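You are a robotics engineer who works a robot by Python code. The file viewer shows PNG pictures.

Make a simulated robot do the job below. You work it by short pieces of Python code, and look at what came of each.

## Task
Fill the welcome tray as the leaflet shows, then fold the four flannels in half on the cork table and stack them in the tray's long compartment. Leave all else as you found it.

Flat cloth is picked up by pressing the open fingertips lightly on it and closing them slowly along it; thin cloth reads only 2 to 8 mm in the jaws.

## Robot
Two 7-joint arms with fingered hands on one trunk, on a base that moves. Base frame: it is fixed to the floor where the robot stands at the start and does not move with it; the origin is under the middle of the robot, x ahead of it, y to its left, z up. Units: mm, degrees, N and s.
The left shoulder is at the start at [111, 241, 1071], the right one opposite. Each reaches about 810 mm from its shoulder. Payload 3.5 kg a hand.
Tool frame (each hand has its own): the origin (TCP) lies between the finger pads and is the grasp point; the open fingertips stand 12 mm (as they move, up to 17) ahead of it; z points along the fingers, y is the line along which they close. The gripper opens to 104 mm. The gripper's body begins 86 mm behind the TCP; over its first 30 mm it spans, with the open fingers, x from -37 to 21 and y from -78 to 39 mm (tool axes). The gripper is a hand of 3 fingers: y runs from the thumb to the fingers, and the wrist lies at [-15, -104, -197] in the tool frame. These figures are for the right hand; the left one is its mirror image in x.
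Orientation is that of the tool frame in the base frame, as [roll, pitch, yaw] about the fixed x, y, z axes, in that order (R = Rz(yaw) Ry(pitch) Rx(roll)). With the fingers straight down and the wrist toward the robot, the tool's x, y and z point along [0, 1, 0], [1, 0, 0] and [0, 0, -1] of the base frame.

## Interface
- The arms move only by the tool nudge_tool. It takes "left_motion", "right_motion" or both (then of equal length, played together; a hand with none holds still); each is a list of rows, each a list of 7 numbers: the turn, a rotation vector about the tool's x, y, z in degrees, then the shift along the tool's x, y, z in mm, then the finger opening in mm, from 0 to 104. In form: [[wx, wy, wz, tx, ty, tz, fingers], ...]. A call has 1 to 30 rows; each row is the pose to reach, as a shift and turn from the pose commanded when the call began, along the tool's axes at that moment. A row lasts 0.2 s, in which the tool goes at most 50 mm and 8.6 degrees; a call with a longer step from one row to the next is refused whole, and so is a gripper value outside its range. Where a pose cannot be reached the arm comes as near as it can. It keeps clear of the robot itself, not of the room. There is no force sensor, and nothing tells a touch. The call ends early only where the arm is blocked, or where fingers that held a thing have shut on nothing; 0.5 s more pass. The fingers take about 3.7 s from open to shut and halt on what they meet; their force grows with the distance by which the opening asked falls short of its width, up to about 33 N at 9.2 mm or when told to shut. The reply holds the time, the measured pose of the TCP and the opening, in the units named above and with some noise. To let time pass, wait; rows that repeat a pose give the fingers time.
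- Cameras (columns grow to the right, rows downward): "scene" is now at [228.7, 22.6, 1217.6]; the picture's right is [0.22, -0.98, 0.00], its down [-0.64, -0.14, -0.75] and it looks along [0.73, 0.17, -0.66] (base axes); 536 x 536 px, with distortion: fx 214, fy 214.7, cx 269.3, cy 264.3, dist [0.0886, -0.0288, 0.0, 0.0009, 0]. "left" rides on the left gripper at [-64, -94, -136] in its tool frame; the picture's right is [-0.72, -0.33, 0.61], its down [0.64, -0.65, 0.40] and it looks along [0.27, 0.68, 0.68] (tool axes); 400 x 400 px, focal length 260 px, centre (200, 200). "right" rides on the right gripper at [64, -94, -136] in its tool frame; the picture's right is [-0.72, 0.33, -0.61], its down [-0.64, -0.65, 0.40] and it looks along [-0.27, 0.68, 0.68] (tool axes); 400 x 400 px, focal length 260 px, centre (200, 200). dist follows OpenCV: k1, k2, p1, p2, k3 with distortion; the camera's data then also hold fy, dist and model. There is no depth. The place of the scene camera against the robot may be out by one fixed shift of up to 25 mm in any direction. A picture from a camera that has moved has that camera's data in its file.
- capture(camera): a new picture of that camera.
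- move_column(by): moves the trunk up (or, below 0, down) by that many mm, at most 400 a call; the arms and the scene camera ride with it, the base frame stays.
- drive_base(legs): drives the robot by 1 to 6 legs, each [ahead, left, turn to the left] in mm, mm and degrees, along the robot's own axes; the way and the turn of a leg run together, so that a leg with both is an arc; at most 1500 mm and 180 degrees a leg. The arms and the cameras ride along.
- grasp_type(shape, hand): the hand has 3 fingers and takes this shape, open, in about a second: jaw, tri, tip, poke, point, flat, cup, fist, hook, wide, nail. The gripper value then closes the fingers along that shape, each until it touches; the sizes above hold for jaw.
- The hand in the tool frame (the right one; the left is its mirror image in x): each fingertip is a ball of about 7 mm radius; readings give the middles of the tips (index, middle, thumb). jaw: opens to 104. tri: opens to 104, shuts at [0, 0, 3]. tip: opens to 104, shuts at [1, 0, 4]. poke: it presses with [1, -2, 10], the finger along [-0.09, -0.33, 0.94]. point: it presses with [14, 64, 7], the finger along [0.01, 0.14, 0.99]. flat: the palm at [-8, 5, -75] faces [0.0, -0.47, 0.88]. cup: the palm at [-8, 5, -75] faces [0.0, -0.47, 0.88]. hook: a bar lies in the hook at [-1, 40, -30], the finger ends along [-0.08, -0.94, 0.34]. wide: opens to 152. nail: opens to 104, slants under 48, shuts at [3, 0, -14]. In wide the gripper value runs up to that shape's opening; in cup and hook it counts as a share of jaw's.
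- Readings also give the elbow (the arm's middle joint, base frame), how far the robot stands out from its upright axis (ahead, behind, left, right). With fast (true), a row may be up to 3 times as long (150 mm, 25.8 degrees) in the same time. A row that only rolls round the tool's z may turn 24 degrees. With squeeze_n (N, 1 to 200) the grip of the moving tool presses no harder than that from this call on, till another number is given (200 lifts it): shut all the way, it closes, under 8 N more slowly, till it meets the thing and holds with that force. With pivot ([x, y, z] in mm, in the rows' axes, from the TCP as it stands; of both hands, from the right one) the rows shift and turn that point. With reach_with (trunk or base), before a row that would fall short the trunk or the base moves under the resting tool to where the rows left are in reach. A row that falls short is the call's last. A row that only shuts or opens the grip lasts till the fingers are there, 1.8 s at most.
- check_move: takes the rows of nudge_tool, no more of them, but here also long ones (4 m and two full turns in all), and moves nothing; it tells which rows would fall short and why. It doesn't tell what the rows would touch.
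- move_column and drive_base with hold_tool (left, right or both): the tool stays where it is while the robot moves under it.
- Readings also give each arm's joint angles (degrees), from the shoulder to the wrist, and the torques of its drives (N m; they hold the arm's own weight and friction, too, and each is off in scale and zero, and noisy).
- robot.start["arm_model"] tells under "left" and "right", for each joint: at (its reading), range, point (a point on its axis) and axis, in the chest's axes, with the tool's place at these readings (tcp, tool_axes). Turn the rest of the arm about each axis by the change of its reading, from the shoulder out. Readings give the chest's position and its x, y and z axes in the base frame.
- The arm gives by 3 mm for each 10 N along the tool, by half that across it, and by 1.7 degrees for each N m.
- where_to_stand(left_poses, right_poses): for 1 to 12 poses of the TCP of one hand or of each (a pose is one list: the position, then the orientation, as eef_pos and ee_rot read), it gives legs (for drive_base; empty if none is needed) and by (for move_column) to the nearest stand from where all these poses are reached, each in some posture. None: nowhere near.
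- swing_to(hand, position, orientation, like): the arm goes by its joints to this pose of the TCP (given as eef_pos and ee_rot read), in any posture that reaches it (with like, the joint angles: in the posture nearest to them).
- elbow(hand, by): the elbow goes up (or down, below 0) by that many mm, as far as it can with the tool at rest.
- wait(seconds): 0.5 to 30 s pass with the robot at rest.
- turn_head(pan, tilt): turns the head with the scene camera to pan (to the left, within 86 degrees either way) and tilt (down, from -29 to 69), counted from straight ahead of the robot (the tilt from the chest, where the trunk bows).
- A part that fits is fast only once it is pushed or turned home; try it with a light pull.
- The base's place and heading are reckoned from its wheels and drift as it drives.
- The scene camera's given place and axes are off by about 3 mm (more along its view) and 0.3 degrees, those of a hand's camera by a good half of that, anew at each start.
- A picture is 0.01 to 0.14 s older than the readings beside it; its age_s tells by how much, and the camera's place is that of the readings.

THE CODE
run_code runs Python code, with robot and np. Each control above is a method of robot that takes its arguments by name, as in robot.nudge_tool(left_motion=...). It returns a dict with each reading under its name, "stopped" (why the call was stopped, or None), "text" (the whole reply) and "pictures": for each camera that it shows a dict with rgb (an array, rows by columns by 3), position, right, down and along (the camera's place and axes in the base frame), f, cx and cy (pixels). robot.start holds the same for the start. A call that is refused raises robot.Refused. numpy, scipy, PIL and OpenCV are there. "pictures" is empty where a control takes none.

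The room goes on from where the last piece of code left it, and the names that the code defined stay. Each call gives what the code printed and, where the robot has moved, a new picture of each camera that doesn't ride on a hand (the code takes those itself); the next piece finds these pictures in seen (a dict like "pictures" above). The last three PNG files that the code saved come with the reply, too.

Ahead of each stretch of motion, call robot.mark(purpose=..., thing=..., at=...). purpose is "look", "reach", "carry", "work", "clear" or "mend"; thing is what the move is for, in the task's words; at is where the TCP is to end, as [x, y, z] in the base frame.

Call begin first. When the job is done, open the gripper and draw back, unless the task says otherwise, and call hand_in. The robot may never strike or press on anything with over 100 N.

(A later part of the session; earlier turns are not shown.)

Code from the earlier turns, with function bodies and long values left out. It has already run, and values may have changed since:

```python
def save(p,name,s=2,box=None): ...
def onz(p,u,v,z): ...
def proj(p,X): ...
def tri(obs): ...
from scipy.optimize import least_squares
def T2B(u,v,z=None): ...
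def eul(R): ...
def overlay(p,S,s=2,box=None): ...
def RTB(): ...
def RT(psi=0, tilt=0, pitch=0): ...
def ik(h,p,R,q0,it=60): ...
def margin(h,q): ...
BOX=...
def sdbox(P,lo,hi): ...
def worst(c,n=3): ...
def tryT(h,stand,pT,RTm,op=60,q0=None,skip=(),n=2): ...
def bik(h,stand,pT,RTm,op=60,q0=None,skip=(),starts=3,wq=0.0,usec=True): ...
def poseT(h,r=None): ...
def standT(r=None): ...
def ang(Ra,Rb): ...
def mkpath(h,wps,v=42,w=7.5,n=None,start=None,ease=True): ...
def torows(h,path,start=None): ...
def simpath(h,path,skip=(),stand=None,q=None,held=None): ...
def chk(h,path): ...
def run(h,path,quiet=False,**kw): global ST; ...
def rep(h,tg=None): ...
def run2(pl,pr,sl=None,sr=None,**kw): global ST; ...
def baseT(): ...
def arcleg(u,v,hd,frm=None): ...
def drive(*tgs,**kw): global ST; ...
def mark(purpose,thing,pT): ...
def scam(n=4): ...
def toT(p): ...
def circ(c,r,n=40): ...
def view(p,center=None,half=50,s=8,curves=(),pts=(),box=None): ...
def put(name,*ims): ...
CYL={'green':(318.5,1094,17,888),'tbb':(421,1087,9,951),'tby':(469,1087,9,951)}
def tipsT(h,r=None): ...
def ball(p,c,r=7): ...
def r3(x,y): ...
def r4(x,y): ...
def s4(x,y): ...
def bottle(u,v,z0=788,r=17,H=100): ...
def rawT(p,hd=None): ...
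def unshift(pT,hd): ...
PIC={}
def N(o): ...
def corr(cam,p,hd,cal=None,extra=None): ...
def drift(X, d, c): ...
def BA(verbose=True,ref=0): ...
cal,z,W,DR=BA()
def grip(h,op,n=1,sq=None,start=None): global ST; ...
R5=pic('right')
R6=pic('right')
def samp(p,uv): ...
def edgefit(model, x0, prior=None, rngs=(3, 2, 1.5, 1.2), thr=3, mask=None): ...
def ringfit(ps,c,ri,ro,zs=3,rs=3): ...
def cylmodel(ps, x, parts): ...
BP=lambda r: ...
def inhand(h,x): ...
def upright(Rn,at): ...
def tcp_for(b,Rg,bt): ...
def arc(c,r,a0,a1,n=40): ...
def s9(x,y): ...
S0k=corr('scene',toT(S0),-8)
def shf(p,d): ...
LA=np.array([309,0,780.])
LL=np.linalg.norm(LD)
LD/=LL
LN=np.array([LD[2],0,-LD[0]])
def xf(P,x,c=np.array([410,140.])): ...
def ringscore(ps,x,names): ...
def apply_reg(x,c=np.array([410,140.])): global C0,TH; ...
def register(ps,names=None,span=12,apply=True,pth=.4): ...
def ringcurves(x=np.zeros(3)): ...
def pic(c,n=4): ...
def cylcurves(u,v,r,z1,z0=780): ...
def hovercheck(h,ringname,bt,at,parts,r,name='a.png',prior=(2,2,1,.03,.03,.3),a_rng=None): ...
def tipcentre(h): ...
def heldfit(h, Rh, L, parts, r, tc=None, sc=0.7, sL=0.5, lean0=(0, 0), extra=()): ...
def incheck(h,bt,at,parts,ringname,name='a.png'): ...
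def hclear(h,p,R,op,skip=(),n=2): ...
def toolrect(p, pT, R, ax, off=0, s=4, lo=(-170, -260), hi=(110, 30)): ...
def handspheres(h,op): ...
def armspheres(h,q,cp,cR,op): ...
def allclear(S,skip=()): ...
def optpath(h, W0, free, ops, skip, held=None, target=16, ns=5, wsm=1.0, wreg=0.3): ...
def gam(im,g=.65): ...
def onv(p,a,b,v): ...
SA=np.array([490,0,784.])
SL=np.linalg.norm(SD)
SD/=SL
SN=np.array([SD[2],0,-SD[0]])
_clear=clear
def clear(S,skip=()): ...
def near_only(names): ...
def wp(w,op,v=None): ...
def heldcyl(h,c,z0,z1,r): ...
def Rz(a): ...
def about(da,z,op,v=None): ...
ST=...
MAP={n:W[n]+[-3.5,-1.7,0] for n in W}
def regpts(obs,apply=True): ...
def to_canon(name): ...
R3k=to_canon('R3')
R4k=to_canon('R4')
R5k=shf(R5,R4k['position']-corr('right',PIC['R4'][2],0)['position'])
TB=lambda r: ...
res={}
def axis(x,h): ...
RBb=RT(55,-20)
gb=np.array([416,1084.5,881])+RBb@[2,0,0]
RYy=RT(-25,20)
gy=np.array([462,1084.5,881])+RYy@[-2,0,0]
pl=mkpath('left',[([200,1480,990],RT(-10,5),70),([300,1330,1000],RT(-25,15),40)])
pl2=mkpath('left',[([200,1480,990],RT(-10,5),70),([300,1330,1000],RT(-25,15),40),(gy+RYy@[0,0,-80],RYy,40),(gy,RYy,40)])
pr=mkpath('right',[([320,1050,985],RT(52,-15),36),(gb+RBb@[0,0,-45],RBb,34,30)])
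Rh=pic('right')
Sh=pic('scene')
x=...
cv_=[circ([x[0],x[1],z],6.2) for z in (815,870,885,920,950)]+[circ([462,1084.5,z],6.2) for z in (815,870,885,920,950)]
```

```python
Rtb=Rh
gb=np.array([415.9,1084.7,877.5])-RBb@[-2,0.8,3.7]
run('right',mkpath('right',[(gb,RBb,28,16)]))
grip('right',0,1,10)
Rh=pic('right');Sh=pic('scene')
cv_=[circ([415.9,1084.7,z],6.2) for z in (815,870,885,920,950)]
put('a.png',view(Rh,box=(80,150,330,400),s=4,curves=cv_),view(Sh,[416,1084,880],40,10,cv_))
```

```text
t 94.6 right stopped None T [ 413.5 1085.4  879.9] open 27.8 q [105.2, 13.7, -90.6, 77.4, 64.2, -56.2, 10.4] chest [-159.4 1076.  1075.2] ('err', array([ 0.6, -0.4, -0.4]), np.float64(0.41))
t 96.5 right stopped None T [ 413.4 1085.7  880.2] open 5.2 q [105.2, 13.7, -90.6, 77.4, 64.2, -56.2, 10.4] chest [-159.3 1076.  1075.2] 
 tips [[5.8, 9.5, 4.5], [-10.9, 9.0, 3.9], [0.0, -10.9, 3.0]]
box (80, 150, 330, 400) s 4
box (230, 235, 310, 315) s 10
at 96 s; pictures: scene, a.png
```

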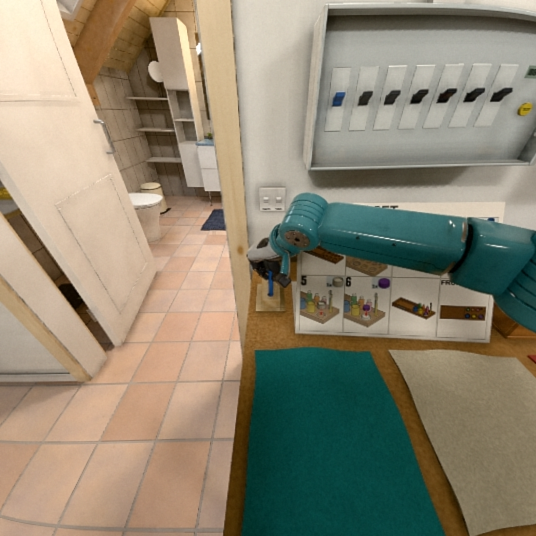

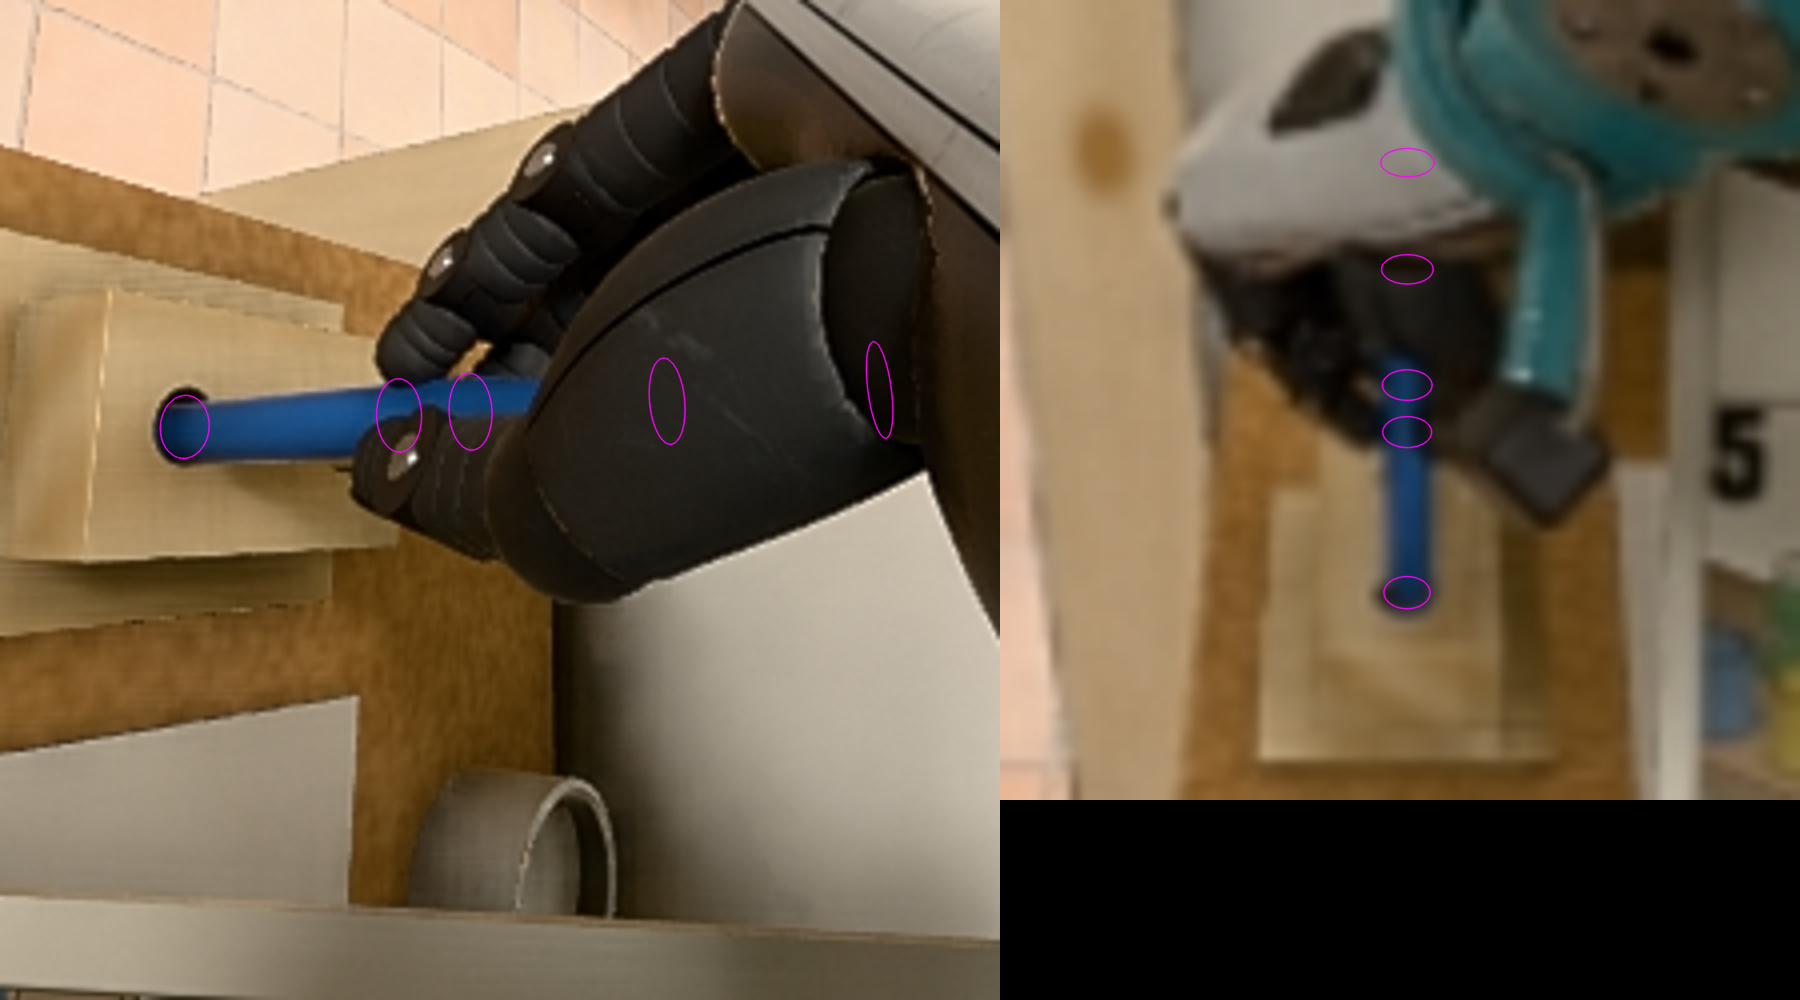

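```python
Rtb2=Rh
del CYL['tbb']
p,R=poseT('right');btR=R.T@(np.array([415.9,1084.7,785])-p);atR=R.T@[0,0,1.]
HELDR=heldcyl('right',(415.9,1084.7),785,950,7)
pr=mkpath('right',[(p+[0,0,40],R,0,12),(p+[-4,0,62],R,0,25),([310,1030,965],RT(53,-20),0),([240,850,975],RT(50,-20),0)])
simpath('right',[(a,b,6) for a,b,c_ in pr],held=HELDR,skip=('tbstand','table'));chk('right',pr)
mark('carry','blue toothbrush',[465,58,888])
run('right',pr)
print(ST['right_fingertips'])
Rh=pic('right');Sh=pic('scene')
p,R=poseT('right');a=R@atR
cv_=[circ(p+R@btR+a*h,6.2) for h in (0,30,85,100,135,165)]
put('a.png',view(Rh,box=(60,180,260,340),s=5,curves=cv_),view(Sh,p+[0,0,-20],65,6,cv_))
RYy=RT(-38,19)
tgt=np.array([290,1330,1020.]);ql=bik('left',standT(),tgt,RYy,40,starts=1,q0=[95,25,-75,95,50,-80,30]);print(ql)
```

```text
sim right rows 14 ikerr 0.1 margin 12 q [112.  68. -77. 132.  79. -72.  11.] [('tby', 18, (0, 10)), ('leaflet', 19, (6, 54)), ('plate', 53, (0, 54)), ('strut', 104, (0, 35))]
 check: every row is in reach | right fingertips at the last pose, as now bent (base frame): [[626.0, 870.0, 969.0], [640.0, 861.0, 975.0], [620.0, 850.0, 973.0]]
t 99.7 right stopped None T [239.3 849.3 975.7] open 3.3 q [115.8, 68.2, -80.8, 132.3, 79.0, -70.0, 11.4] chest [-159.9 1076.  1076.7] ('err', array([-0.7, -0.7,  0.7]), np.float64(0.37))
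[[7.0, 6.5, 4.3], [-10.9, 9.0, 3.9], [0.3, -10.2, 2.6]]
box (60, 180, 260, 340) s 5
box (355, 242, 485, 372) s 6
(array([116.,  61., -75., 118.,  79., -79.,  14.]), 0.0, 26, [('tby', 254, 4), ('frame', 274, 13)])
at 100 s; pictures: scene, a.png
```

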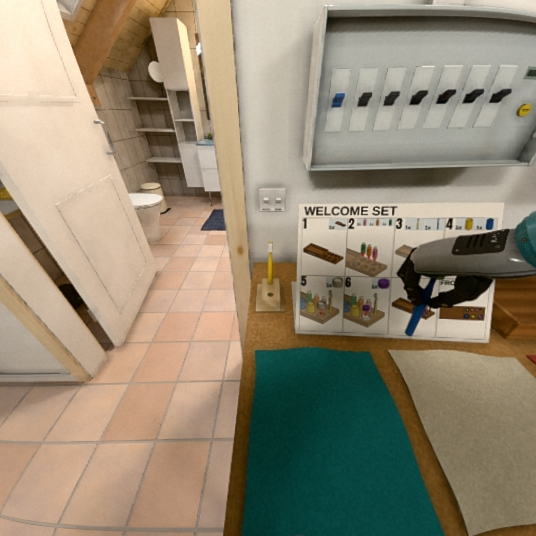

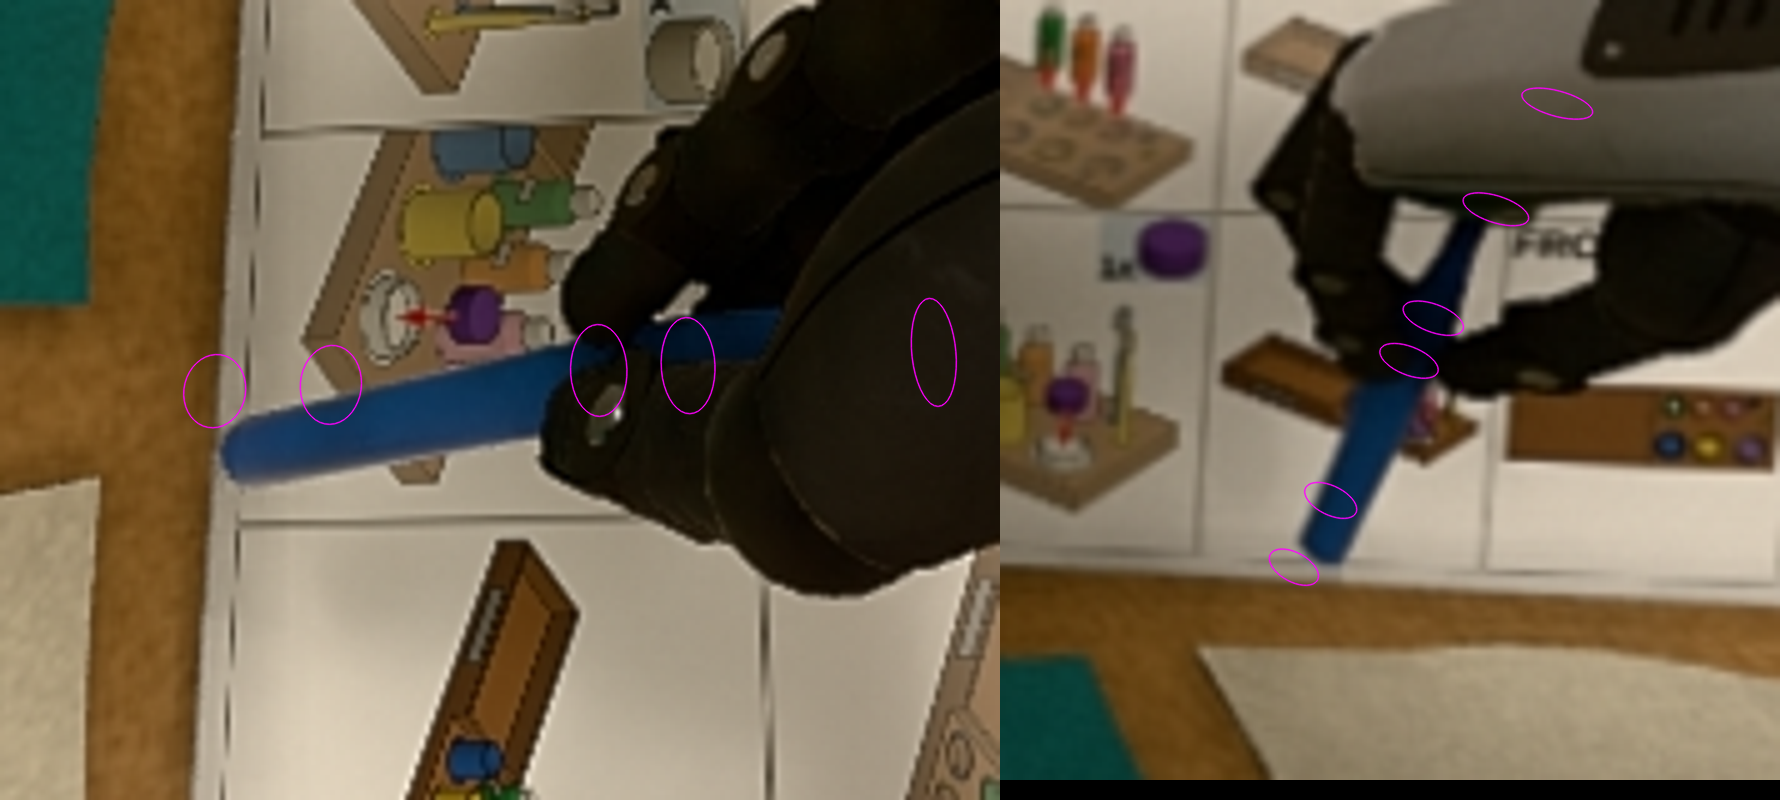

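```python
def brushmodel(ps,x,h1=72,r0=5.3,k=.0135):
    a=np.array([x[3],x[4],1.]);a/=np.linalg.norm(a);out=[]
    for p in ps:
        d=x[:3]-p['position'];d=d-a*(d@a);D=np.linalg.norm(d);e1=d/D;e2=np.cross(a,e1);hs=np.linspace(4,h1,30)[:,None];r=r0+k*hs
        for sg in (1,-1): out.append((p,x[:3]+r*(-r/D*e1+sg*e2)+hs*a))
        t=(np.linspace(-1.3,1.3,14)+np.pi)[:,None];out.append((p,x[:3]+1.2*a+(r0-.3)*(np.cos(t)*e1+np.sin(t)*e2)))
    return out
def brushfit(h,ps,bt,at,name=None,prior=(6,6,6,.15,.15,.5),rngs=(4,3,2,1.5,1)):
    p,R=poseT(h);a=R@at
    x=edgefit(lambda x:brushmodel(ps,x[:5],r0=x[5]),np.r_[p+R@bt,a[:2]/a[2],5.3],list(prior),rngs=rngs,mask=7)
    b,a_=inhand(h,x);tc=np.array(ST[h+'_fingertips']).mean(0);s=(tc-b)@a_
    print('brush',x,'lean',x[3:5]*57.3,'in tool',b,(a_*100).round(1),'axis near tips',b+s*a_,'L',round(s,1))
    if name: put(name,*[view(q,x[:3]+[0,0,35],hf,s_,[c for _,c in brushmodel([q],x[:5],r0=x[5])]) for q,hf,s_ in zip(ps,(70,45),(6,9.3))])
    return x,b,a_
Xb,e=tri([(Rh,60+243/5,180+453/5),(Sh,355+(1324-1000)/6,242+548/6)]);print(Xb,e)
p,R=poseT('right');b0=R.T@(Xb-p);a0=np.array([-2,0,3.7])-b0;a0/=np.linalg.norm(a0)
x,btR,atR=brushfit('right',[Rh,Sh],b0,a0,'a.png')
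mark('reach','yellow toothbrush',gy)
ST=robot.swing_to(hand='left',position=[float(a) for a in T2B(*tgt)],orientation=eul(RTB()@RYy),like=[float(a) for a in ql[0]]);rep('left')
Rh=pic('right');Sh=pic('scene');Lh=pic('left')
x,btR,atR=brushfit('right',[Rh,Sh],btR,atR);print(ST['right_fingertips'])
save(Lh,'b.png',3)
```

```text
[246.7 837.2 882.3] [0.3, 0.3]
  edgefit n [30, 29, 14, 25, 30, 14] med px 0.16
brush [247.4 837.1 880.5  -0.    0.1   5.3] lean [-2.4  6.6] in tool [19.9 -4.1 94.2] [-24.6   6.  -96.7] axis near tips [-3.1  1.5  4.1] L 93.1
box (65, 200, 205, 340) s 6
box (371, 275, 461, 365) s 9.3
t 104.7 left stopped None T [ 290.4 1330.7 1020.5] open 103.6 q [112.4, 60.3, -70.6, 117.4, 77.8, -81.2, 12.9] chest [-160.  1076.  1076.7] 
  edgefit n [30, 26, 14, 30, 30, 14] med px 0.15
brush [249.9 837.9 881.   -0.1   0.1   5.3] lean [-3.5  5.8] in tool [17.7 -3.  93.8] [-23.4   4.1 -97.1] axis near tips [-3.9  0.7  4.5] L 92.0
[[5.6, 6.7, 4.6], [-10.9, 9.0, 3.9], [0.0, -10.3, 3.5]]
at 105 s; pictures: scene, a.png, b.png
```

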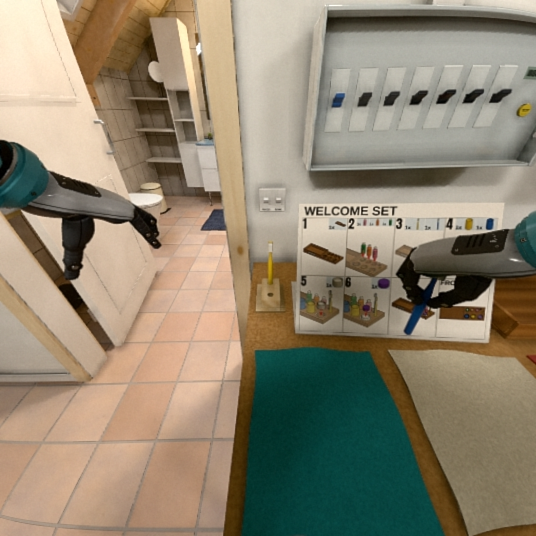

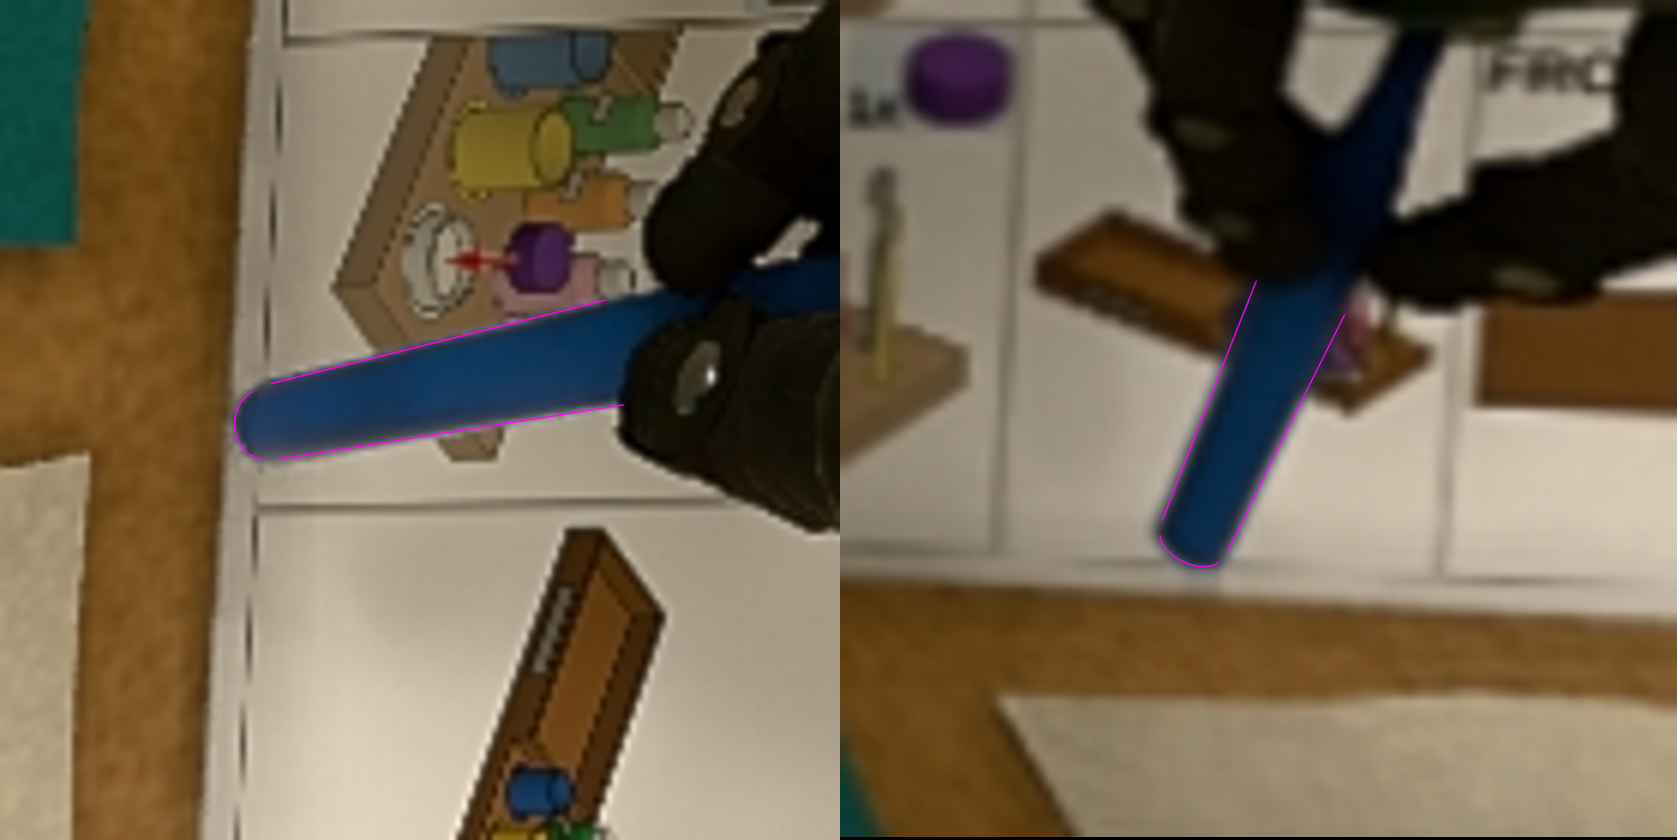

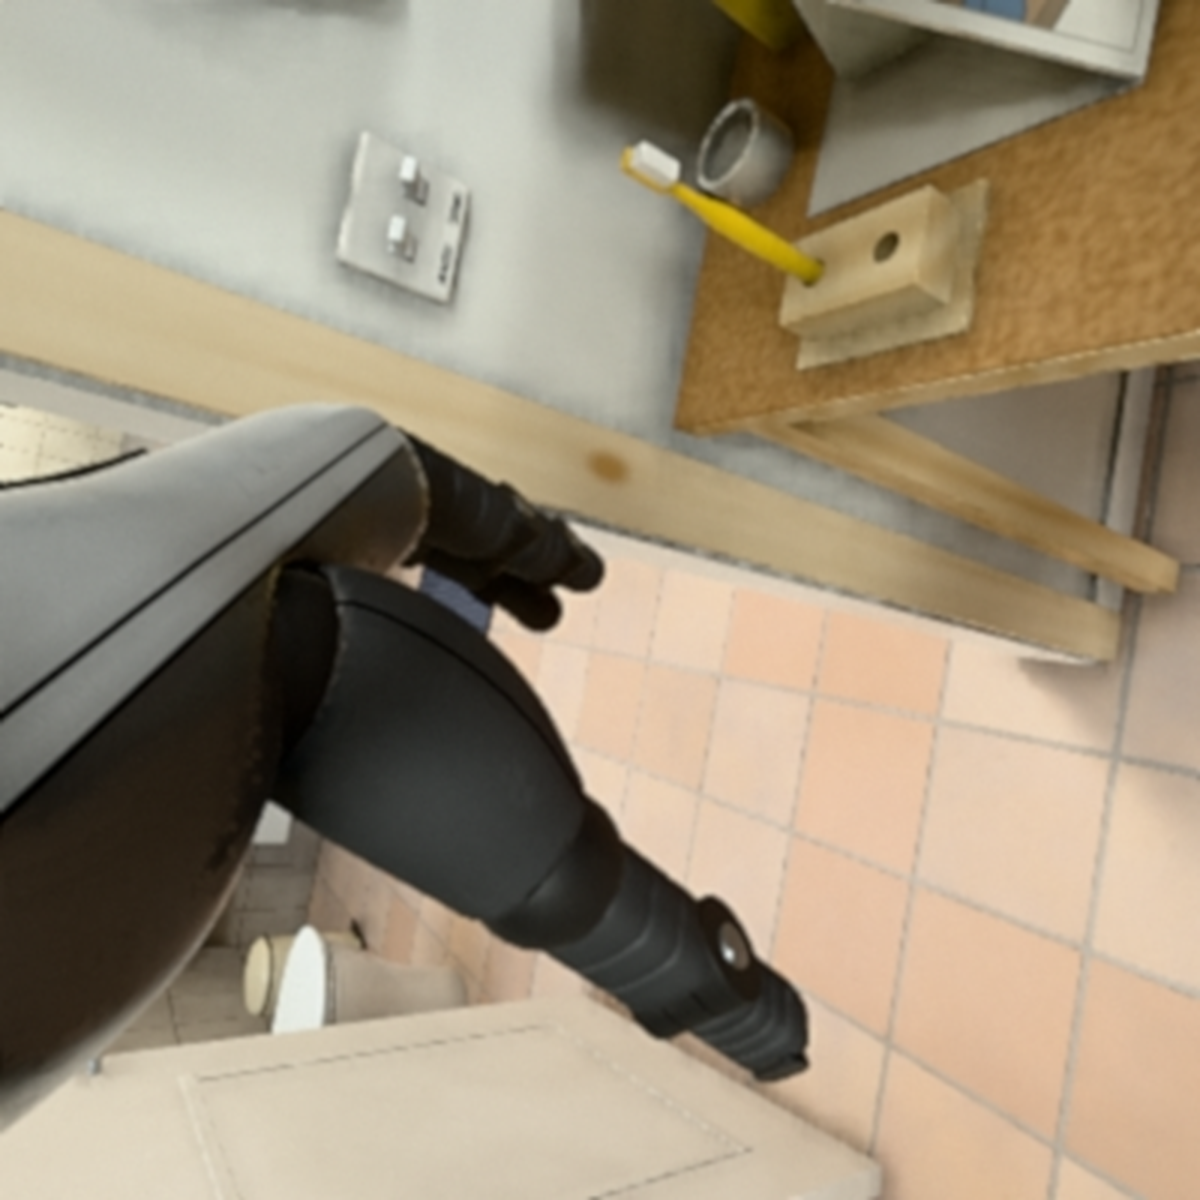

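```python
Lt1=Lh
for n,X,uv in (('hole',[415.9,1084.7,815.4],(887,246)),('leafBL',MAP['leafBL'],(1143,82))): print(n,proj(Lh,X)-np.array(uv)/3)
print('yellow hole',onz(Lh,812/3,271/3,815.4))
RYy=RT(-36,15);gy=np.array([462,1084.7,877.5])-RYy@[2,0.8,3.7]
pl=mkpath('left',[([400,1150,1000],RYy,55),(gy+RYy@[0,0,-95],RYy,44,25),(gy+RYy@[0,0,-70],RYy,42,12)])
simpath('left',pl);chk('left',pl)
run('left',pl)
Lh=pic('left');Sh=pic('scene');print(ST['left_fingertips'])
cv_=[circ([462,1084.7,z],6.2) for z in (815,870,885,920,950)]+[circ([415.9,1084.7,815.4],7.7)]+[ball(Lh,c_) for c_ in tipsT('left')[:2]]
put('a.png',view(Lh,box=(130,150,380,400),s=4,curves=cv_),view(Sh,[462,1084,880],40,10,cv_))
```

```text
hole [0.  0.7]
leafBL [-0.1  2.6]
yellow hole [ 466.2 1082.1  815.4]
 sim left rows 13 ikerr 0.0 margin 25 q [110.   3. -83.  58.  66. -67.  17.] [('leaflet', -14, (11, 27)), ('tby', 14, (12, 9)), ('fuse', 71, (9, 17)), ('strut', 79, (10, 5))]
 check: every row is in reach | left fingertips at the last pose, as now bent (base frame): [[854.0, 1070.0, 944.0], [863.0, 1085.0, 947.0], [754.0, 1132.0, 946.0]]
t 107.8 left stopped None T [ 449.  1068.2  948.3] open 42.9 q [108.1, 3.3, -80.0, 58.1, 62.9, -69.0, 15.8] chest [-159.6 1076.  1075.7] ('err', array([0. , 0.1, 0.1]), np.float64(0.23))
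[[-7.1, 28.1, 4.0], [10.9, 26.6, 3.7], [0.3, -29.6, 3.0]]
box (130, 150, 380, 400) s 4
box (230, 224, 310, 304) s 10
at 108 s; pictures: scene, a.png
```

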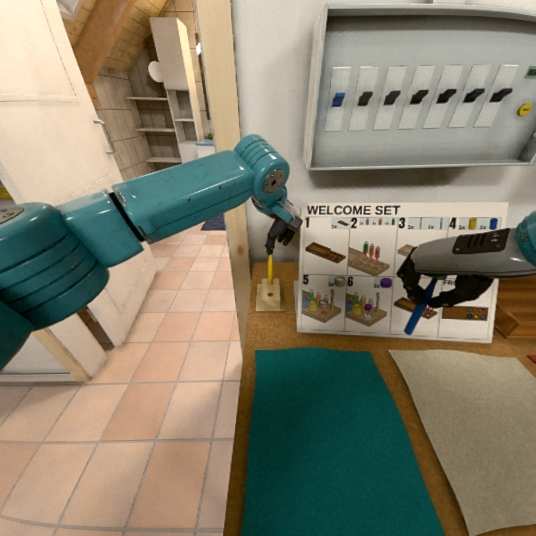

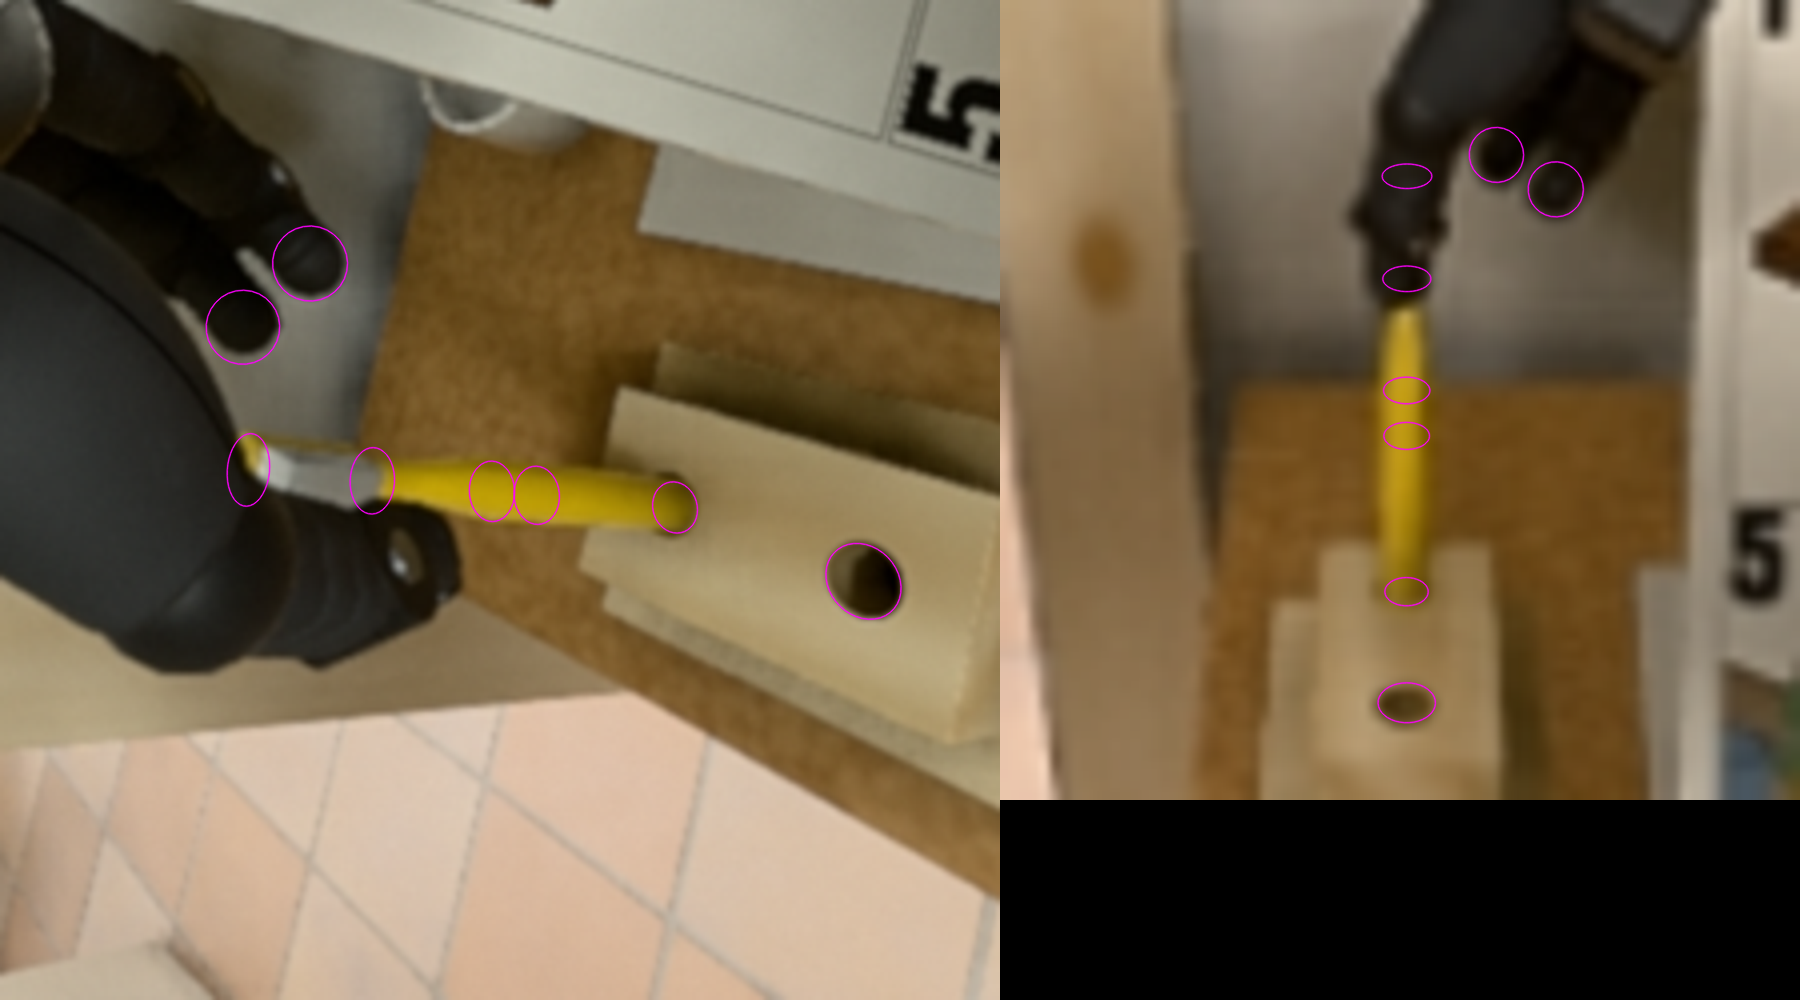

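```python
Sprev=seen['scene']
put('a.png',view(Sh,box=(280,190,510,350),s=5,curves=[np.array([[321,1026,780],[473,1020,1042],[454,601,1044],[307,609,780],[321,1026,780]],float)]))
xl=edgefit(lambda x:[(Sh,np.linspace([321+x[0],1026+x[1],782],[473+x[0],1020+x[1],1042],30)[:18])],np.array([0,-5.]),[.1,10]);print(xl)
print('plate corner now',onz(Lh,130+638/4,150+231/4,784),'before',onz(Lt1,807/3,217/3,784),onz(Rtb2,80+359/4,150+696/4,784))
print('plate edge',onz(Lh,130+1000/4,150+302/4,784))
x=edgefit(lambda x:cylmodel([Lh,Sh],np.r_[x[:2],785,0,0],[('side',6.2,35,85)])+[(Lh,circ([x[0],x[1],815.4],7.7))],np.r_[462,1084.5],[2,2],rngs=(2,1.5,1),mask=14);print(x)
print(hclear('left',*poseT('left'),42,('tby',),3),hclear('left',gy,RYy,28,('tby',),3))
for dz in (20,40,50,60): print(dz,hclear('left',gy+[0,0,dz],RYy,6,('tby',),2))
```

```text
box (280, 190, 510, 350) s 5
  edgefit n [17] med px 0.12
[ 0.  -4.6]
plate corner now [ 512.6 1013.1  784. ] before [ 510.4 1019.9  784. ] [ 508.6 1019.7  784. ]
plate edge [ 412.6 1016.8  784. ]
  edgefit n [25, 21, 25, 18, 27] med px 0.30
[ 463.6 1084.6]
[('leaflet', -12, 27), ('strut', 81, 7), ('fuse', 84, 31)] [('leaflet', 15, 28), ('tbstand', 52, 0), ('table', 88, 0)]
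20 [('leaflet', 12, 28), ('tbstand', 72, 0)]
40 [('leaflet', 9, 27), ('strut', 91, 27)]
50 [('leaflet', 6, 27), ('strut', 93, 27)]
60 [('leaflet', 4, 27), ('fuse', 91, 31)]
at 108 s; pictures: a.png
```

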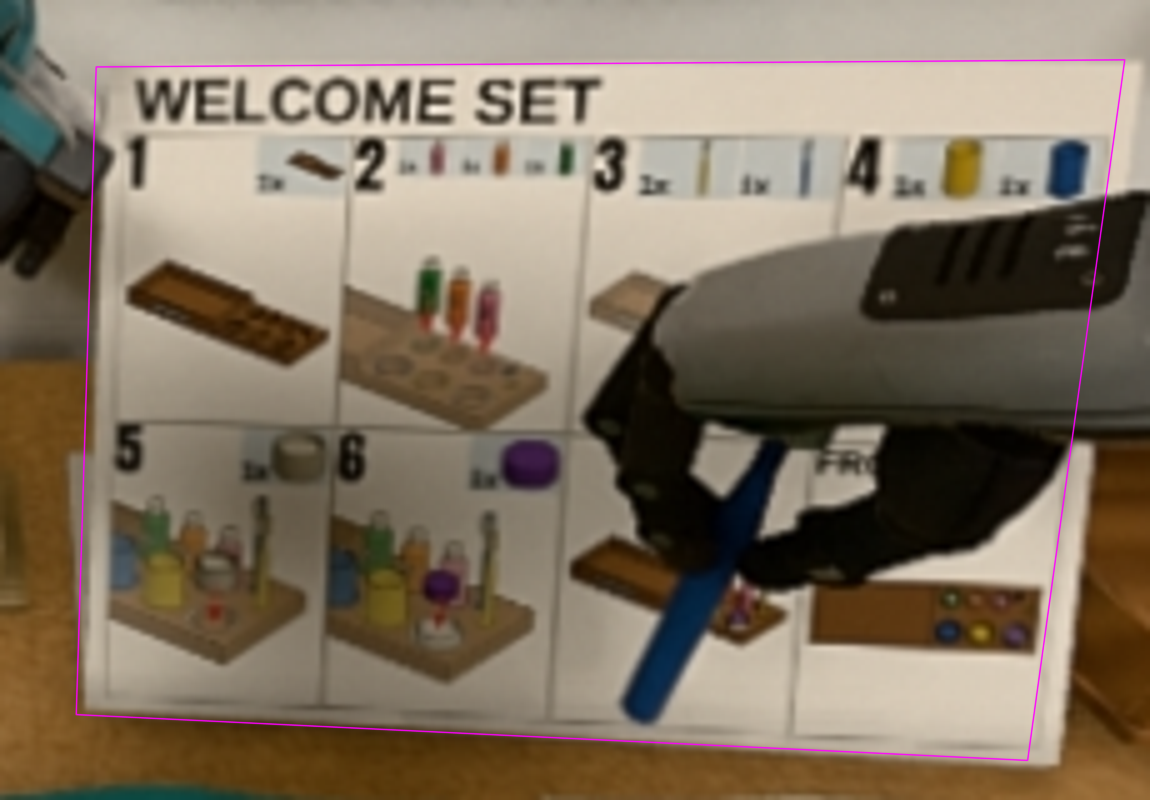

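```python
def clear(S,skip=()):
    out=_clear(S,tuple(skip)+('leaflet',));P=S[:,:3].copy();P[:,0]-=0.035*(np.clip(P[:,1],595,1020)-600)
    if 'leaflet' not in skip:
        Q=np.c_[(P-LA)@LD,P[:,1],(P-LA)@LN];d=sdbox(Q,[0,593,-3],[LL,1020,6])-S[:,3];out['leaflet']=(d.min(),int(d.argmin()))
    if 'strut' not in skip:
        Q=np.c_[(P-SA)@SD,P[:,1],(P-SA)@SN];d=sdbox(Q,[0,673,-5],[SL,938,2])-S[:,3];out['strut']=(d.min(),int(d.argmin()))
    return out
BOX['plate']=([310,590,780],[513,1018,784])
def simpath(h,path,skip=(),stand=None,q=None,held=None,op=None,first=0):
    cp,cR=stand or standT();q=np.array(ST[h+'_joint angles'] if q is None else q,float);res={};emax=0;mm=999
    for i,(p,R,o) in enumerate(path):
        o=o if op is None else op
        q,e=ik(h,cR.T@(p-cp),cR.T@R,q,25);emax=max(emax,e);mm=min(mm,margin(h,q))
        S=armspheres(h,q,cp,cR,o);Sh_=handspheres(h,o);S[:len(Sh_),:3]=Sh_[:,:3]@R.T+p
        if held is not None: S=np.vstack([S,np.c_[held[:,:3]@R.T+p,held[:,3]]])
        if i<first: continue
        for k,(d,j) in clear(S,skip).items():
            if k not in res or d<res[k][0]: res[k]=(d,(i,j))
    print(' sim',h,'rows',len(path),'ikerr %.1f margin %.0f'%(emax,mm),'q',q.round(),worst(res,4))
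    return min(v[0] for v in res.values())
def go(h,path,minc=3,skip=(),held=None,op=None,first=0,**kw):
    d=simpath(h,path,skip=skip,held=held,op=op,first=first)
    t=robot.check_move(**{h+'_motion':torows(h,path)[:30]})['text']
    if d<minc or 'every row is in reach' not in t: raise RuntimeError('not run: clearance %.0f; %s'%(d,t))
    r=run(h,path,**kw)
    if r['stopped']: raise RuntimeError('stopped: '+str(r['stopped']))
gy=np.array([463,1084.6,877.5])-RYy@[2,0.8,3.7]
p,R=poseT('left')
pl=mkpath('left',[(gy+RYy@[4,0,-52],RYy,38,10),(gy+RYy@[1,0,-25],RYy,33,14),(gy,RYy,28,14)])
go('left',pl,minc=-3,skip=('tby',),first=1)
grip('left',0,1,10)
Lh=pic('left');Sh=pic('scene')
cv_=[circ([463,1084.6,z],6.2) for z in (815,870,885,920,950)]
put('a.png',view(Lh,box=(130,150,380,400),s=4,curves=cv_),view(Sh,[462,1084,880],40,10,cv_))
```

```text
sim left rows 8 ikerr 0.0 margin 26 q [101.   5. -82.  58.  58. -63.  16.] [('leaflet', 3, (1, 8)), ('tbstand', 52, (7, 0)), ('table', 88, (7, 0)), ('strut', 88, (1, 8))]
t 109.9 left stopped None T [ 460.8 1082.6  879.9] open 30.0 q [101.8, 4.9, -83.7, 57.5, 59.6, -61.9, 16.8] chest [-160.  1076.  1076.9] ('err', array([ 0.1, -0.2, -0.7]), np.float64(0.31))
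t 111.9 left stopped None T [ 460.9 1082.5  880.3] open 5.8 q [101.8, 4.9, -83.6, 57.5, 59.7, -61.9, 16.8] chest [-160.  1076.  1076.9] 
 tips [[-6.5, 7.6, 4.3], [11.7, 8.1, 3.9], [-1.1, -11.4, 2.2]]
box (130, 150, 380, 400) s 4
box (230, 224, 310, 304) s 10
at 112 s; pictures: scene, a.png
```

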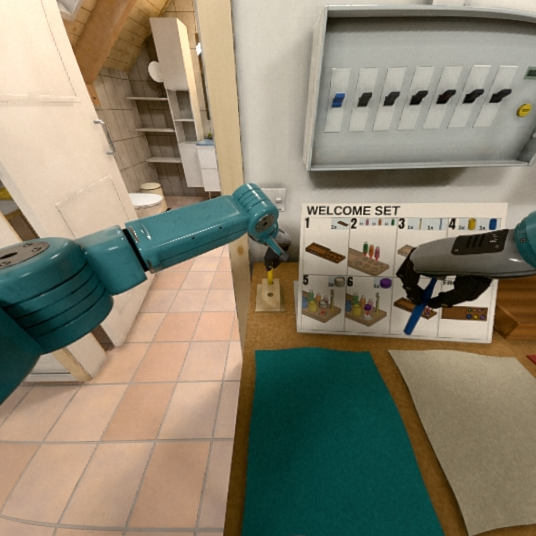

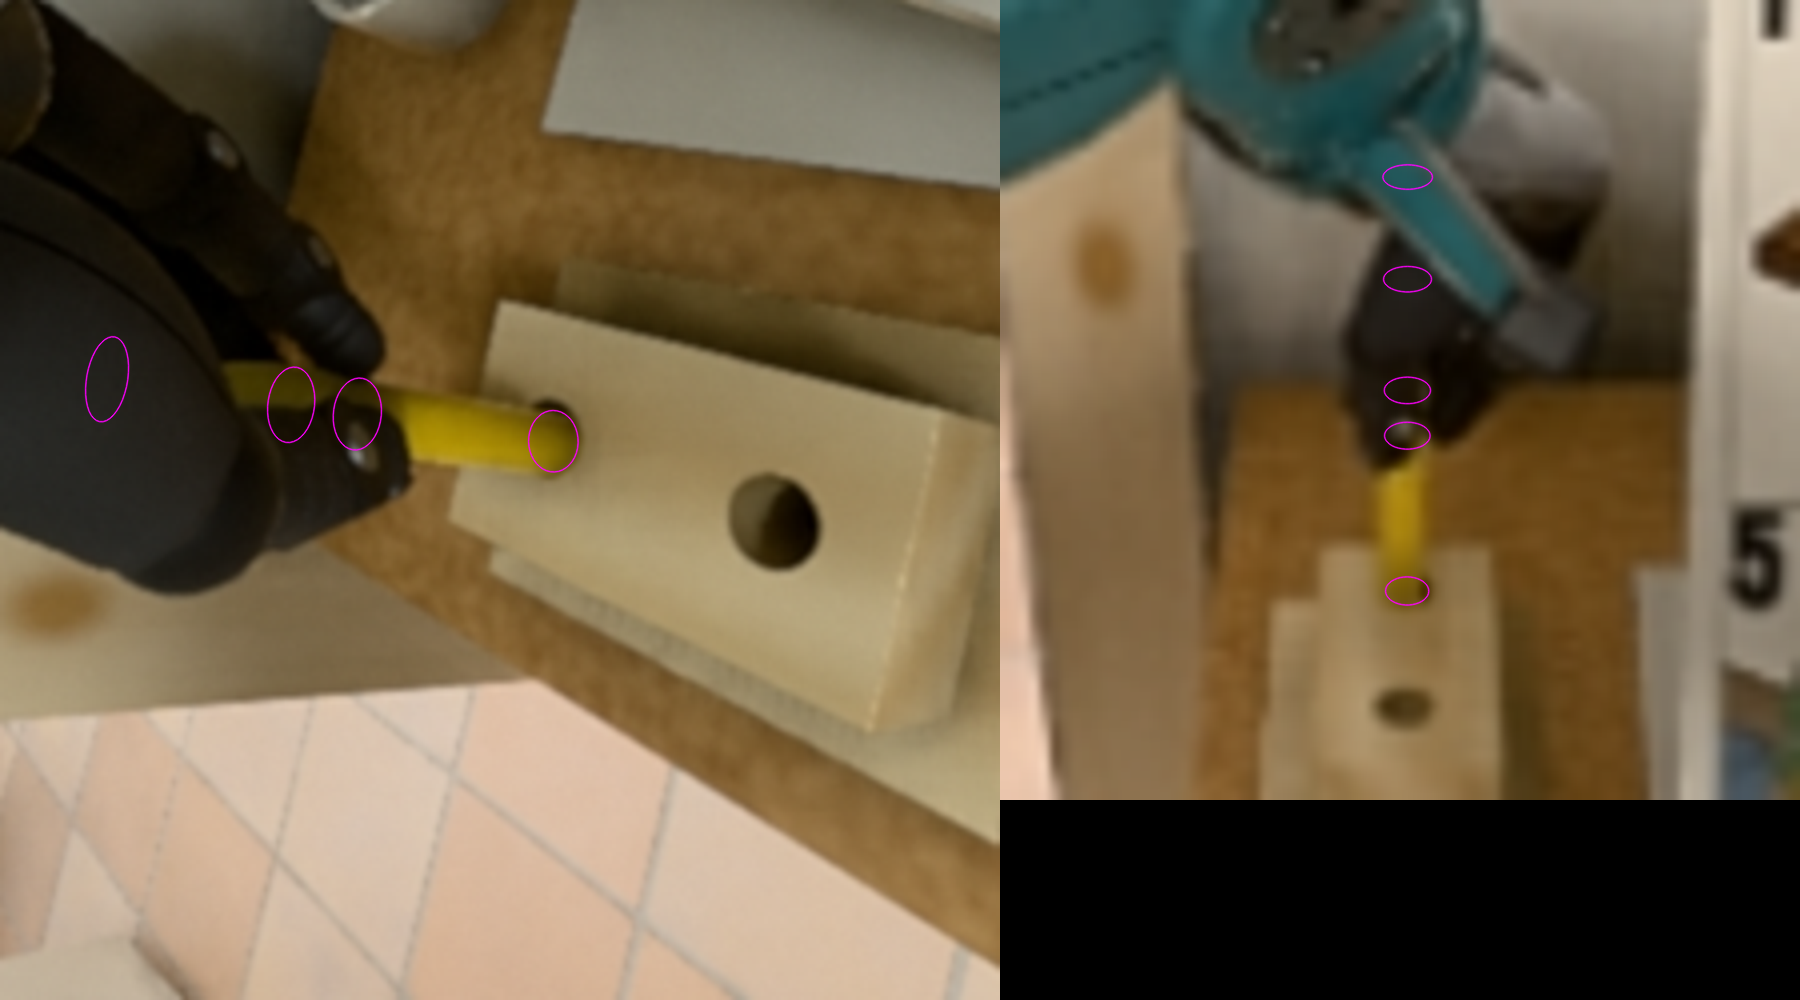

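```python
Lt2=Lh
del CYL['tby']
p,R=poseT('left');btL=R.T@(np.array([463,1084.6,785])-p);atL=R.T@[0,0,1.]
HELDL=heldcyl('left',(463,1084.6),785,950,7)
pl=mkpath('left',[(p+[0,0,38],R,0,12),(p+[-2,12,56],R,0,18),([390,1160,965],RYy,0),([245,1300,975],RYy,0)])
mark('carry','yellow toothbrush',[431,28,888])
go('left',pl,held=HELDL,op=6,skip=('tbstand','table'))
print(ST['left_fingertips'])
print('cabinet',[onz(S0k,a,b,0) for a,b in ((433,398),(407,343),(505,405))])
Lh=pic('left');Sh=pic('scene')
p,R=poseT('left');a=R@atL
cv_=[circ(p+R@btL+a*h,6.2) for h in (0,30,85,100,135,165)]
put('a.png',view(Lh,box=(140,180,340,340),s=5,curves=cv_),view(Sh,p+[0,0,-20],65,6,cv_))
```

```text
sim left rows 14 ikerr 0.1 margin 14 q [113.  63. -77. 130.  75. -78.  28.] [('leaflet', 13, (3, 27)), ('plate', 60, (0, 54)), ('strut', 94, (0, 8)), ('switch', 99, (3, 13))]
t 115.2 left stopped None T [ 244.8 1300.   975.2] open 6.1 q [109.4, 62.5, -73.0, 130.1, 74.8, -79.7, 27.0] chest [-159.4 1075.9 1075.6] ('err', array([-0.2, -0. ,  0.2]), np.float64(0.43))
[[-5.9, 7.1, 4.0], [10.6, 7.2, 3.6], [-0.2, -11.3, 1.3]]
cabinet [array([ 181.8, -670.3,    0. ]), array([ 459.3, -664. ,    0. ]), array([ 183.5, -984.6,    0. ])]
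box (140, 180, 340, 340) s 5
box (72, 239, 202, 369) s 6
at 115 s; pictures: scene, a.png
```

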